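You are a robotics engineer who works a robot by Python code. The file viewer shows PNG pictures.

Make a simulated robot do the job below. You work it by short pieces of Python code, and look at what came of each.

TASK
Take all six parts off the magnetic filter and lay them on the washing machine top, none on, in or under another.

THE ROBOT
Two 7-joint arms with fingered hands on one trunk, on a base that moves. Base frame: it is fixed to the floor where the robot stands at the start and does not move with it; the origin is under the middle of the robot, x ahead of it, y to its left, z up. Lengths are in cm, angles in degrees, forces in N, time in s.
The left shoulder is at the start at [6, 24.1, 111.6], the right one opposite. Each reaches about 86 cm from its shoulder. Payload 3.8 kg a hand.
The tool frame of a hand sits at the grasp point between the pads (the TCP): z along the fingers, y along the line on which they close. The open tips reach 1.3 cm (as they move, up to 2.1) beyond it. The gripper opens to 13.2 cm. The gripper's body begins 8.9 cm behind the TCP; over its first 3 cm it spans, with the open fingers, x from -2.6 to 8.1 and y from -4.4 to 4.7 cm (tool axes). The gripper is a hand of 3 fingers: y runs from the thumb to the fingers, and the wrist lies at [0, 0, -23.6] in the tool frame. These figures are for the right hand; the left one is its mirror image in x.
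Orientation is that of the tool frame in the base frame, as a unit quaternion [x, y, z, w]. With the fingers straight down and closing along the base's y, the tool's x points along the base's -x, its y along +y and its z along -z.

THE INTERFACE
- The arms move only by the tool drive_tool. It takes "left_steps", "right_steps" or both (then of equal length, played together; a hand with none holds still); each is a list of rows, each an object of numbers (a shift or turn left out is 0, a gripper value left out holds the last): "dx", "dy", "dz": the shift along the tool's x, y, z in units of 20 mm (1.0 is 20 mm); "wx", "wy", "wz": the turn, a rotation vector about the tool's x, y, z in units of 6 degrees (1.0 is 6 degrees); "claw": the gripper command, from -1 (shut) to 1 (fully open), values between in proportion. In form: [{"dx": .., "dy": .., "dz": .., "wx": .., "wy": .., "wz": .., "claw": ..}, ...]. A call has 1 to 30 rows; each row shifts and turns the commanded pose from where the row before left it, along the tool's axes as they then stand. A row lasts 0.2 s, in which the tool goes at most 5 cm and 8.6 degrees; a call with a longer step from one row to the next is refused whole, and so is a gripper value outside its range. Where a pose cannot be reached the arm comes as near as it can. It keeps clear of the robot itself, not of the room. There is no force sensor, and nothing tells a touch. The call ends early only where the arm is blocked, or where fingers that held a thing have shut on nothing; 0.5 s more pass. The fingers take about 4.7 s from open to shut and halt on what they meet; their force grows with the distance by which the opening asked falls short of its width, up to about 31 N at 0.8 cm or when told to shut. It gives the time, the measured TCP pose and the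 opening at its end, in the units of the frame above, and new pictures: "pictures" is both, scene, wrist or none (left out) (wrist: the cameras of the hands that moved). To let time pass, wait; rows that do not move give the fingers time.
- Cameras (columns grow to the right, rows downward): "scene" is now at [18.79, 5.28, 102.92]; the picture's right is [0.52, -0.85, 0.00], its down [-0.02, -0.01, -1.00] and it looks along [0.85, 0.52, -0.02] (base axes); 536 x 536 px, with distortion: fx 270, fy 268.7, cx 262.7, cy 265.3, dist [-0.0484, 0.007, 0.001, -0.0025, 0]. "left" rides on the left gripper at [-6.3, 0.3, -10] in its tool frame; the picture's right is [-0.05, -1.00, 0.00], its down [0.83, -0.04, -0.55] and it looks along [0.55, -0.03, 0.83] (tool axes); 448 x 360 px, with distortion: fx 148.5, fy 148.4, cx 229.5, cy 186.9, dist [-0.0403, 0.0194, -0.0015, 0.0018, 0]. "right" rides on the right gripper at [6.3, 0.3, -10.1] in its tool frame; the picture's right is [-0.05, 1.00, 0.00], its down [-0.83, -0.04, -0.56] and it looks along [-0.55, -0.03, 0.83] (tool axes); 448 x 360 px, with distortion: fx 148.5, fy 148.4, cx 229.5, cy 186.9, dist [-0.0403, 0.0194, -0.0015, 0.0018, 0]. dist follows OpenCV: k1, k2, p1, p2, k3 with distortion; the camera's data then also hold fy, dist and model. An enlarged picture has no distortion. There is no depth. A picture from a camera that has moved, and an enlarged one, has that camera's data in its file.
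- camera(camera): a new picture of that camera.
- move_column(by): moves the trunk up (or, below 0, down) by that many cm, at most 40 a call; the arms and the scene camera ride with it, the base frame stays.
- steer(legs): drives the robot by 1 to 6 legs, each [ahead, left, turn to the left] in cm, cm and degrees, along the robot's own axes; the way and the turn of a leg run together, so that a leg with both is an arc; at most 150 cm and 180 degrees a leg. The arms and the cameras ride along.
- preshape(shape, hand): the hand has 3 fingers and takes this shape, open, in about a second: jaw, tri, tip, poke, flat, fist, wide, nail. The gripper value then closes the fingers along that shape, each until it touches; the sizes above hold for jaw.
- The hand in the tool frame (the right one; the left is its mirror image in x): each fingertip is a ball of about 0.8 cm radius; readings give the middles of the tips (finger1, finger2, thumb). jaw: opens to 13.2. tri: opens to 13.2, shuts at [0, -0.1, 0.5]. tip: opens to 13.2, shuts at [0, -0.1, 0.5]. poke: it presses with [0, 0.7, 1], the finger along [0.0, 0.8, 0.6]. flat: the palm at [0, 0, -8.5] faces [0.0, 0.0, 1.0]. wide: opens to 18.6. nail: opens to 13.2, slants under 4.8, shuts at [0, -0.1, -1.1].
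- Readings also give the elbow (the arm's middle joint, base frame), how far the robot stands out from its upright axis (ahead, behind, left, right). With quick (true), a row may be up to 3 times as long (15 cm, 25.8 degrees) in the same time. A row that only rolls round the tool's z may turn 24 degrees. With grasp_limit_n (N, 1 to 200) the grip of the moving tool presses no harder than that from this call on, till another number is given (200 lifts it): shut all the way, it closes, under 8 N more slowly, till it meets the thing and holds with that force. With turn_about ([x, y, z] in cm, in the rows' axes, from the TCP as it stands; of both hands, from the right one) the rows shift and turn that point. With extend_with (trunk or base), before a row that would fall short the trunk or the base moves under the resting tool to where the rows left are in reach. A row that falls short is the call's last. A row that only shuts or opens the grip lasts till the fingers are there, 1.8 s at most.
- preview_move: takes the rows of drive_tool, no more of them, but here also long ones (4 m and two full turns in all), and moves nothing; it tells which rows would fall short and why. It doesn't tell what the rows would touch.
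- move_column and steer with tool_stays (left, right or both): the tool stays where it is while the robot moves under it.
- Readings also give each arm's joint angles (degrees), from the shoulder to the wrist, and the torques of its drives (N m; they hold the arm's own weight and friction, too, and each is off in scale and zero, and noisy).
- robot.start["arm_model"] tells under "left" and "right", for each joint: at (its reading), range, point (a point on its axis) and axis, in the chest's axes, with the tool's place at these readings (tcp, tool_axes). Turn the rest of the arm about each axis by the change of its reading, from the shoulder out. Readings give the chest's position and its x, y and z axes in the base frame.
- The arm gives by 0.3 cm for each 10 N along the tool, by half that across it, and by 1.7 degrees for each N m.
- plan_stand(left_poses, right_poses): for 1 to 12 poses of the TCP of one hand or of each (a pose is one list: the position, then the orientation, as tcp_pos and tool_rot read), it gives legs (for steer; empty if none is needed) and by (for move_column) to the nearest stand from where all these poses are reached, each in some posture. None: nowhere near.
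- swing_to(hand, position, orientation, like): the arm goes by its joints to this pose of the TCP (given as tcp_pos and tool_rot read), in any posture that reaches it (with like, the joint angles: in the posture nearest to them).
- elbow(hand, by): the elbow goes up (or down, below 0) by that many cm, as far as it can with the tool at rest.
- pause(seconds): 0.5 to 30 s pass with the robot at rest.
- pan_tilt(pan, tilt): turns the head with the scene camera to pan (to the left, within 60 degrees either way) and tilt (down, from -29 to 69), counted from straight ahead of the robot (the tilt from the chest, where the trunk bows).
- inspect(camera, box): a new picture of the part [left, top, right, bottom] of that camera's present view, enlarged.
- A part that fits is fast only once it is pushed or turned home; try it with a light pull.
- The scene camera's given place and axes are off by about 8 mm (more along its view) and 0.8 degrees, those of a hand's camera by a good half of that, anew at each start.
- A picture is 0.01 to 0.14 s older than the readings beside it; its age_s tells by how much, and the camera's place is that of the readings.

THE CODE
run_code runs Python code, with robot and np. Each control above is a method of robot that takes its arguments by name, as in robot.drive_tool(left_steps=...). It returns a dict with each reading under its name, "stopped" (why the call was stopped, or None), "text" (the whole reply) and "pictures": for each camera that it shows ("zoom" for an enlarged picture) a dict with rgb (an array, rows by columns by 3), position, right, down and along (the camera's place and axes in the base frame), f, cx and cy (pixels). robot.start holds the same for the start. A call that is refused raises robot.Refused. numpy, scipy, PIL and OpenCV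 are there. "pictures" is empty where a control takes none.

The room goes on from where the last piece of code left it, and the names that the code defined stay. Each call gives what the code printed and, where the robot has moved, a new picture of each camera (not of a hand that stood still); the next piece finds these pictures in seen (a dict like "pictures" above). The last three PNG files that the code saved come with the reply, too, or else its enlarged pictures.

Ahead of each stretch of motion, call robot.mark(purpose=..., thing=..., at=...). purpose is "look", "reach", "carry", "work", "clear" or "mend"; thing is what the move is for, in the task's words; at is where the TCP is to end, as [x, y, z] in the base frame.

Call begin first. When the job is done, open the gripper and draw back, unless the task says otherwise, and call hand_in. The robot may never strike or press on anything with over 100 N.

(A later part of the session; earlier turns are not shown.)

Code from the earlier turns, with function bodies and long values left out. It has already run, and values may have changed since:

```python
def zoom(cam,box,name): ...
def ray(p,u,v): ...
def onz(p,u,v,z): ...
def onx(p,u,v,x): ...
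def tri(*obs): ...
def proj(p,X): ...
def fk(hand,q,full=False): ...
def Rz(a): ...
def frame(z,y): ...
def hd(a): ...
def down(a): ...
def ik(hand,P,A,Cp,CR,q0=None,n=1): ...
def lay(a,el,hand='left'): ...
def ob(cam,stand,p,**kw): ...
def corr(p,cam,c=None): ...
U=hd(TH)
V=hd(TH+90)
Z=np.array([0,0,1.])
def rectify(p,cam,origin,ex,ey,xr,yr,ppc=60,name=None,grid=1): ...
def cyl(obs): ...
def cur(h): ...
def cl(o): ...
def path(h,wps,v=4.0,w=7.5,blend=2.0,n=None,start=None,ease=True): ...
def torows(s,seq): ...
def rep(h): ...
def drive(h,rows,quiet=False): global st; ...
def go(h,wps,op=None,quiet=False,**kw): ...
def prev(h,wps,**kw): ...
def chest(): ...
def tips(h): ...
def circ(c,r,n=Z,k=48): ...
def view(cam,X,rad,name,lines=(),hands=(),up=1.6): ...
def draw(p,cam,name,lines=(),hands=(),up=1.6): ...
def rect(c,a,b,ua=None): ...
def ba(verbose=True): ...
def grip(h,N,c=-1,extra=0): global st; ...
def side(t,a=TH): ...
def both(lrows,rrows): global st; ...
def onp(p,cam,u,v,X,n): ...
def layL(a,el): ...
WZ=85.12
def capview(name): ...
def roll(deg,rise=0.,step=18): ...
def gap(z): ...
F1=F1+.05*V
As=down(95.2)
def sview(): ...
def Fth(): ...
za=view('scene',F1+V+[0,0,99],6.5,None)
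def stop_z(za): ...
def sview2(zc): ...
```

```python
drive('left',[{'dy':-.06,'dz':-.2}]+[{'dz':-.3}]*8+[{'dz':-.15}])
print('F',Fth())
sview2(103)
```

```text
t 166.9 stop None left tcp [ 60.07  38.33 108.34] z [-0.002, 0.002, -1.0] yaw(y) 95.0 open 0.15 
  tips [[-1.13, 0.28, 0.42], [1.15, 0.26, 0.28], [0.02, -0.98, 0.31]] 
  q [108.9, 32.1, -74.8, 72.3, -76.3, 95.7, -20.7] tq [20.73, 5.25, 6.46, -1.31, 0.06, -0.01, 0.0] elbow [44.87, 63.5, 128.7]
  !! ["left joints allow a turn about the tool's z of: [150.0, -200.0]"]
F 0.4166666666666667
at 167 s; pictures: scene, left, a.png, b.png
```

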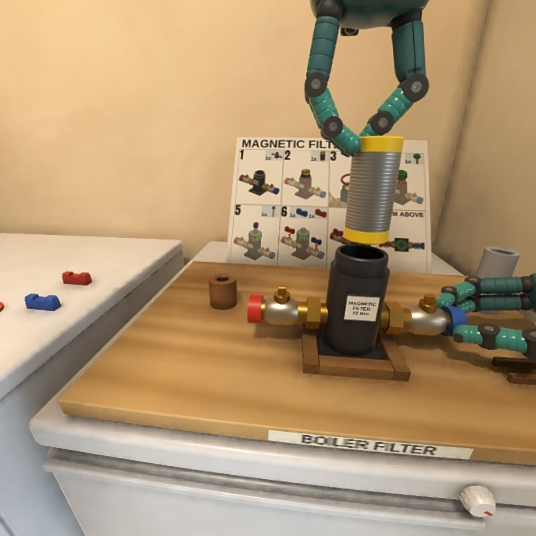

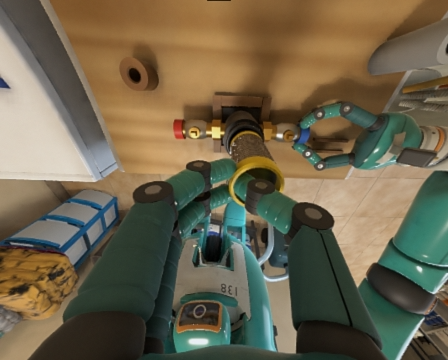

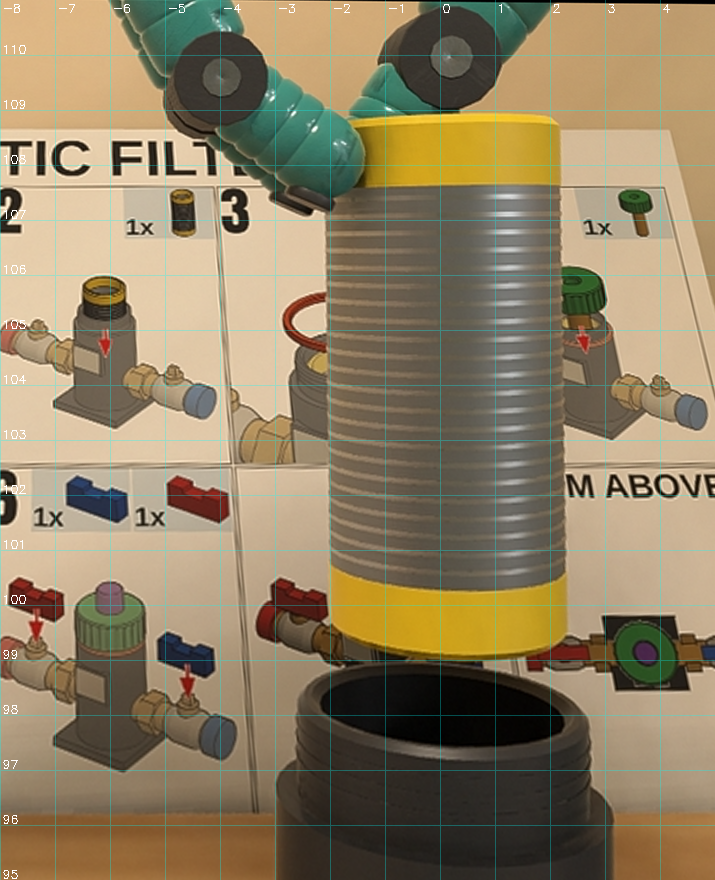

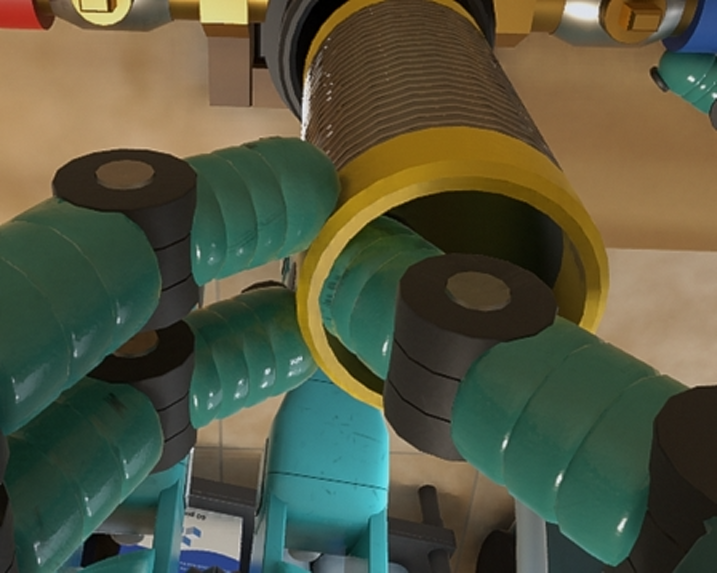

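```python
P,A=cur('left')
W6=np.array([49.8,83.2,93.9])
wp=[(P+[0,3,.5],As),([55,62,104],As),(W6+[.5,-2,5],As),(W6+[0,0,1.0],As)]
rows=path('left',wp,v=3,blend=3)
pv=robot.preview_move(left_steps=rows)['text'];print(len(rows),pv)
if 'every row' in pv:
    robot.mark(purpose='carry',thing='strainer',at=W6.tolist())
    drive('left',rows)
    robot.mark(purpose='look',thing='strainer',at=cur('left')[0].tolist())
    st=robot.pan_tilt(pan=42,tilt=22);print(st['head pan, tilt'])
    P,A=cur('left');c=P-2.25*V
    z=view('scene',c-[0,0,4.5],8,'a.png',[circ([c[0],c[1],WZ],2.1),circ(c-[0,0,8.8],2.1)],[])
```

```text
18 every row is in reach
left fingertips at the last pose, as now bent (base frame): [[50.9, 83.5, 94.6], [48.5, 83.3, 94.7], [49.8, 82.2, 94.7]]
t 171.0 stop None left tcp [49.63 83.14 94.9 ] z [-0.0, 0.002, -1.0] yaw(y) 95.2 open 0.12 
  tips [[-1.25, 0.2, 0.36], [1.15, 0.26, 0.28], [0.06, -0.99, 0.29]] 
  q [74.8, 97.7, -77.3, 105.6, -80.4, 74.9, -60.6] tq [10.57, 6.2, 6.78, -1.23, -0.03, -0.14, 0.0] elbow [22.2, 92.44, 125.87]
  !! ["left joints allow a turn about the tool's z of: [110.0, -230.0]"]
[42.1, 22.0]
at 172 s; pictures: scene, left, a.png
```

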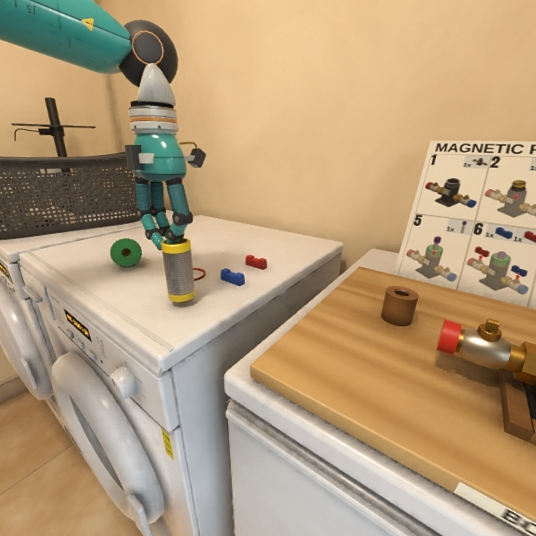

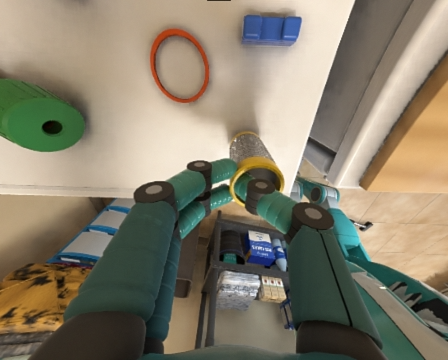

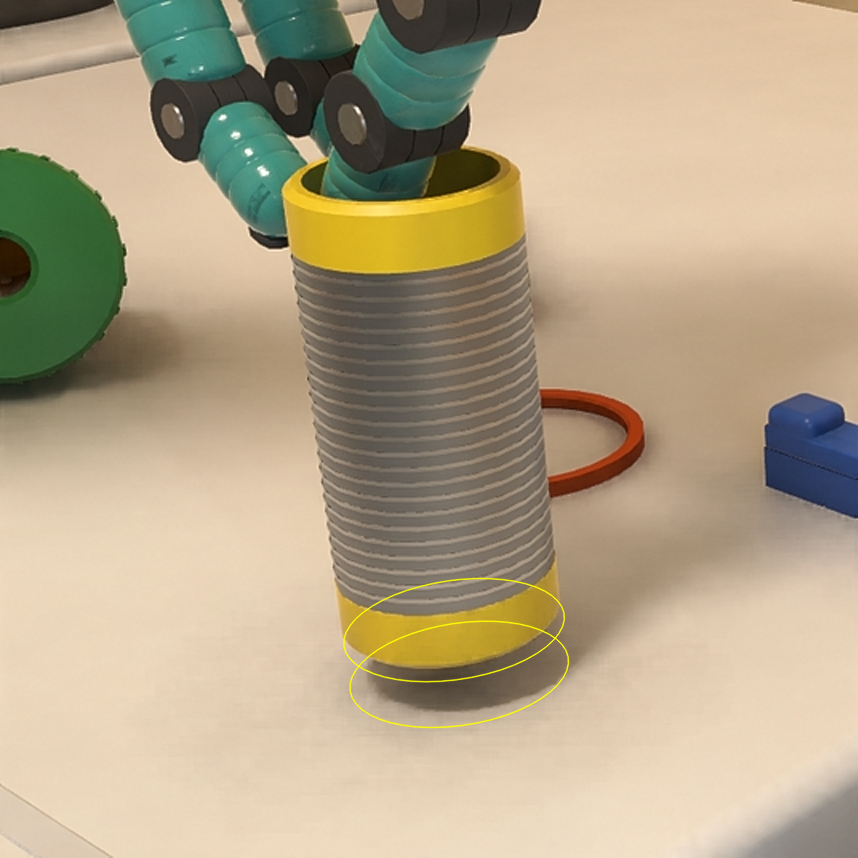

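```python
robot.mark(purpose='carry',thing='strainer',at=W6.tolist())
drive('left',[{'dz':.2},{'dz':.15},{'dz':.12},{'dz':.1}])
P,A=cur('left');c=P-2.25*V
z=view('scene',c-[0,0,4.5],8,'a.png')
robot.mark(purpose='clear',thing='strainer',at=(W6+[0,0,12]).tolist())
drive('left',[{'claw':cl(1.9)},{'dy':-.05},{},{}])
z=view('scene',c-[0,0,4.5],8,'b.png')
view('left',c,4,'c.png');
```

```text
t 173.4 stop None left tcp [49.69 83.18 93.77] z [-0.0, 0.002, -1.0] yaw(y) 95.2 open 0.15 
  tips [[-1.3, 0.17, 0.33], [1.15, 0.26, 0.28], [0.06, -0.99, 0.29]] 
  q [73.6, 97.0, -77.8, 105.4, -81.2, 73.4, -60.4] tq [10.81, 5.94, 6.44, -1.44, 0.14, 0.02, -0.06] elbow [22.46, 92.12, 125.59]
  !! ["left joints allow a turn about the tool's z of: [110.0, -230.0]"]
t 175.2 stop None left tcp [49.7  82.93 93.94] z [-0.0, 0.002, -1.0] yaw(y) 95.2 open 1.95 
  tips [[-1.16, 1.71, 0.54], [1.28, 1.77, 0.54], [0.0, -1.91, 0.37]] 
  q [73.6, 97.0, -77.8, 105.7, -81.3, 73.4, -60.2] tq [11.18, 5.76, 6.64, -1.45, 0.08, -0.05, -0.04] elbow [22.46, 92.12, 125.59]
  !! ["left joints allow a turn about the tool's z of: [110.0, -230.0]"]
at 175 s; pictures: scene, left, a.png, b.png, c.png
```

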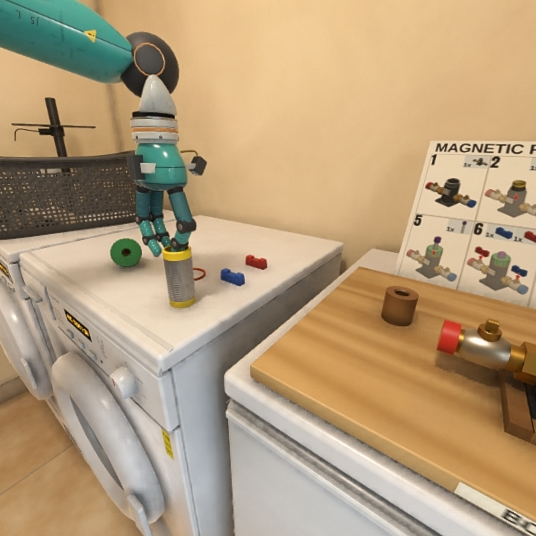

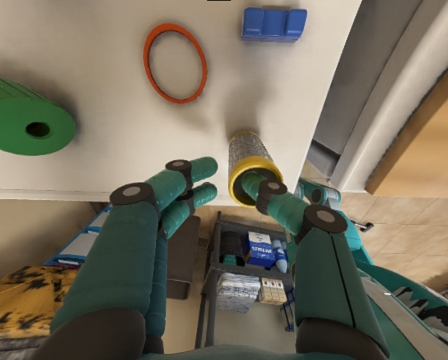

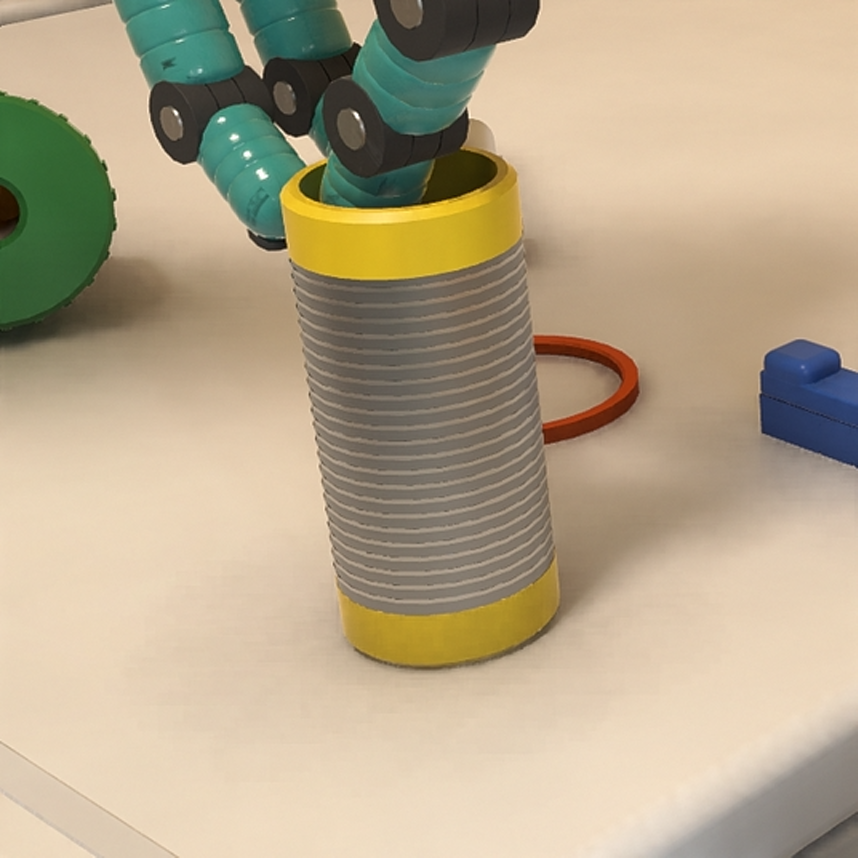

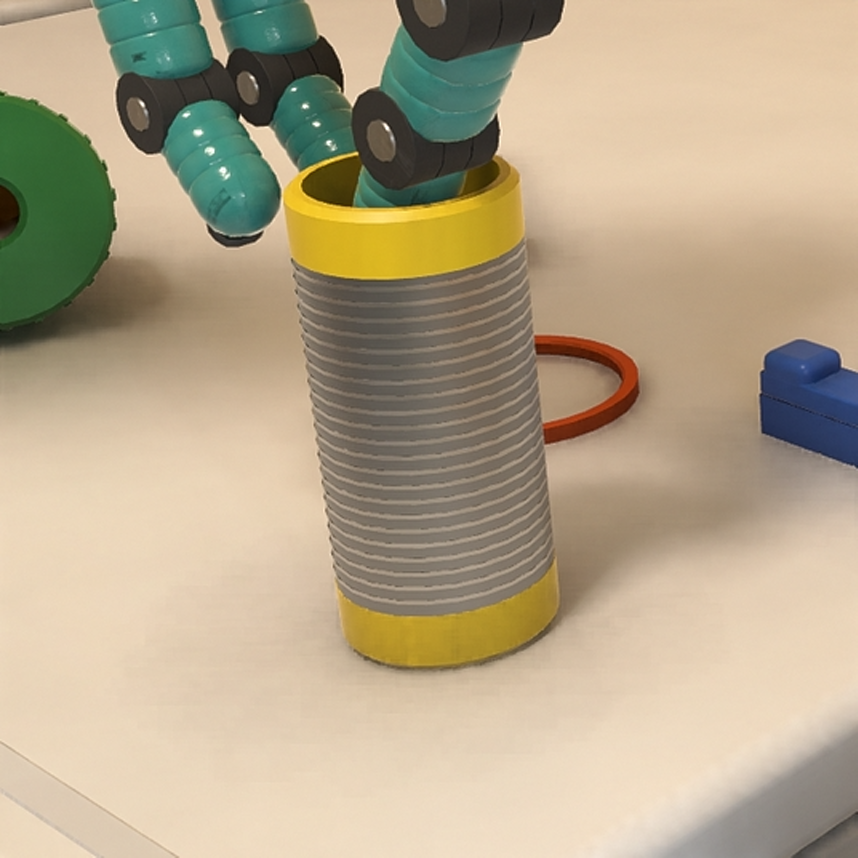

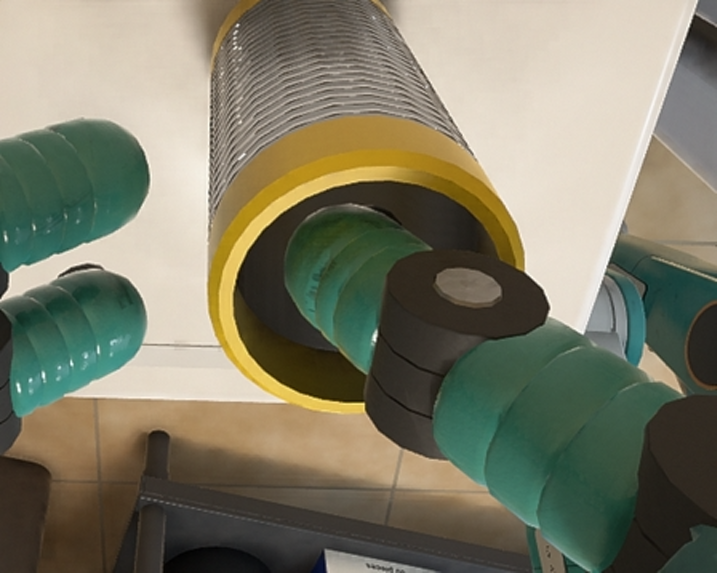

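```python
P,A=cur('left');PR,AR=cur('right')
lr=path('left',[(P+[0,0,6],A),(P+[-3,0,15],A)],v=1.8,blend=1.5);lr[4]['claw']=1
rr=[{'claw':cl(7)},{},{},{},{}]+path('right',[(PR-3.5*V+[0,0,1],AR),(PR-5*V-5*U+[0,0,11],AR)],v=2.5,blend=1.5);rr[-2]['claw']=1
n=max(len(lr),len(rr))+8
lr+=[{}]*(n-len(lr));rr+=[{}]*(n-len(rr))
pv=robot.preview_move(left_steps=lr,right_steps=rr)['text'];print(pv)
if 'every row' in pv:
    robot.mark(purpose='clear',thing='strainer and magnetic filter',at=(P+[-3,0,15]).tolist())
    both(lr,rr)
    zoom('scene',[85,190,295,340],'a.png')
    view('right',F1+[0,0,92],12,'b.png')
    zoom('left',[0,0,360,250],'c.png')
```

```text
every row is in reach
left fingertips at the last pose, as now bent (base frame): [[47.7, 84.8, 108.3], [45.3, 84.6, 108.3], [46.9, 81.1, 108.4]]
right fingertips at the last pose, as now bent (base frame): [[58.6, 20.4, 102.9], [58.5, 19.7, 100.6], [54.5, 19.6, 101.8]]
t 179.3 stop None left tcp [ 46.63  82.93 108.83] z [-0.0, 0.002, -1.0] yaw(y) 95.2 open 13.22 
  tips [[-1.18, 7.28, 0.43], [1.15, 7.35, 0.51], [0.07, -7.52, 0.39]] 
  q [84.6, 105.5, -66.1, 107.4, -71.2, 94.6, -61.0] tq [9.1, 4.24, 6.6, -1.89, 0.05, -0.05, -0.03] elbow [18.72, 92.16, 129.26]
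  !! ["left joints allow a turn about the tool's z of: [110.0, -230.0]", "right joints allow a turn about the tool's z of: [180.0, -200.0]"]
t 179.3 stop None right tcp [ 56.47  19.41 101.75] z [-0.086, 0.954, -0.287] yaw(y) 5.1 open 13.16 
  tips [[1.23, 7.34, 0.49], [-1.24, 7.39, 0.47], [0.04, -7.65, 0.43]] 
  q [43.7, 60.9, -29.6, 83.9, 140.0, -76.5, 9.4] tq [10.68, 11.32, 6.24, 2.52, 0.55, 0.05, -0.1] elbow [29.82, -11.02, 107.17]
  !! ["left joints allow a turn about the tool's z of: [110.0, -230.0]", "right joints allow a turn about the tool's z of: [180.0, -200.0]"]
at 179 s; pictures: scene, right, left, a.png, b.png, c.png
```

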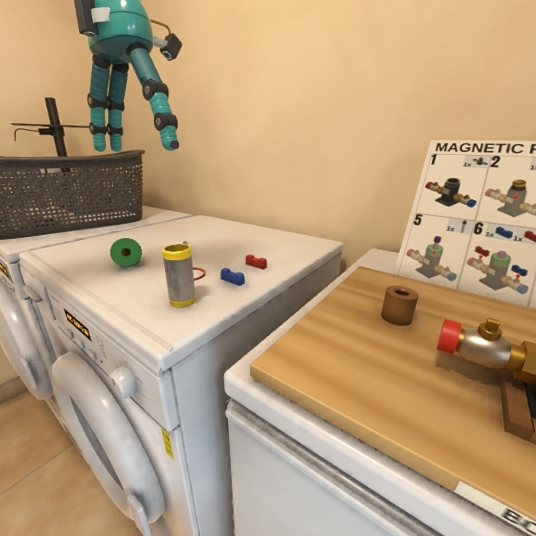

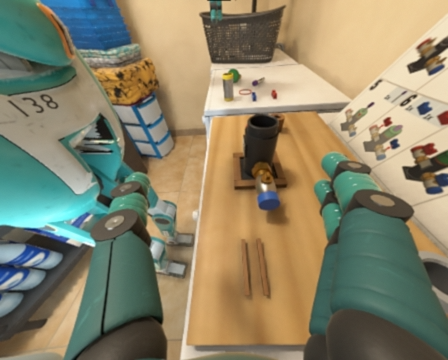

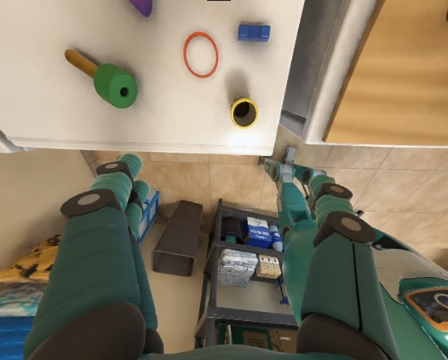

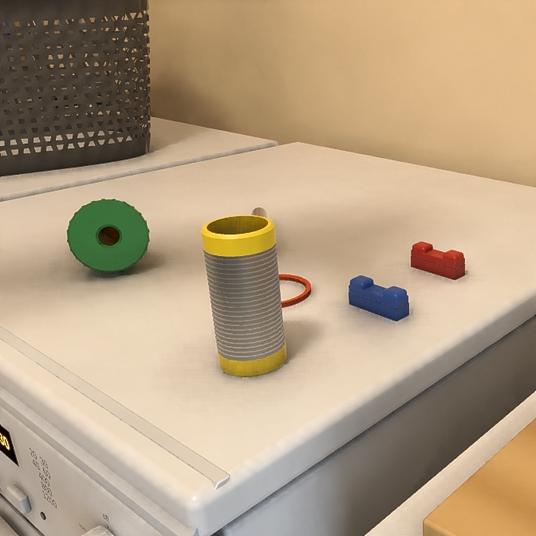

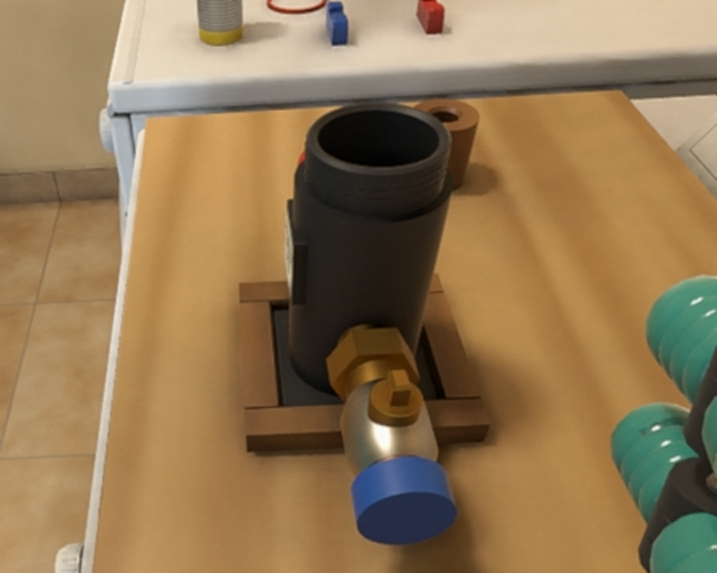

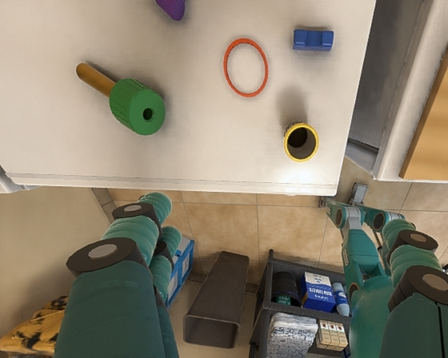

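```python
view('right',[58,91,87],14,'a.png',up=2);
```

```text
at 179 s; pictures: a.png
```

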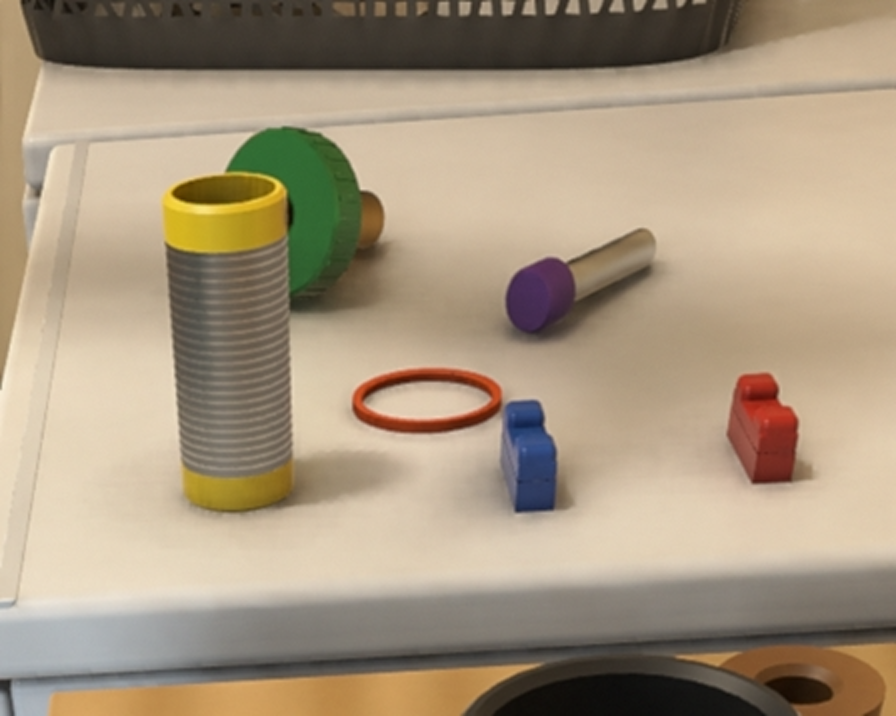

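Request:
hand_in()

```text
Handed in.
```

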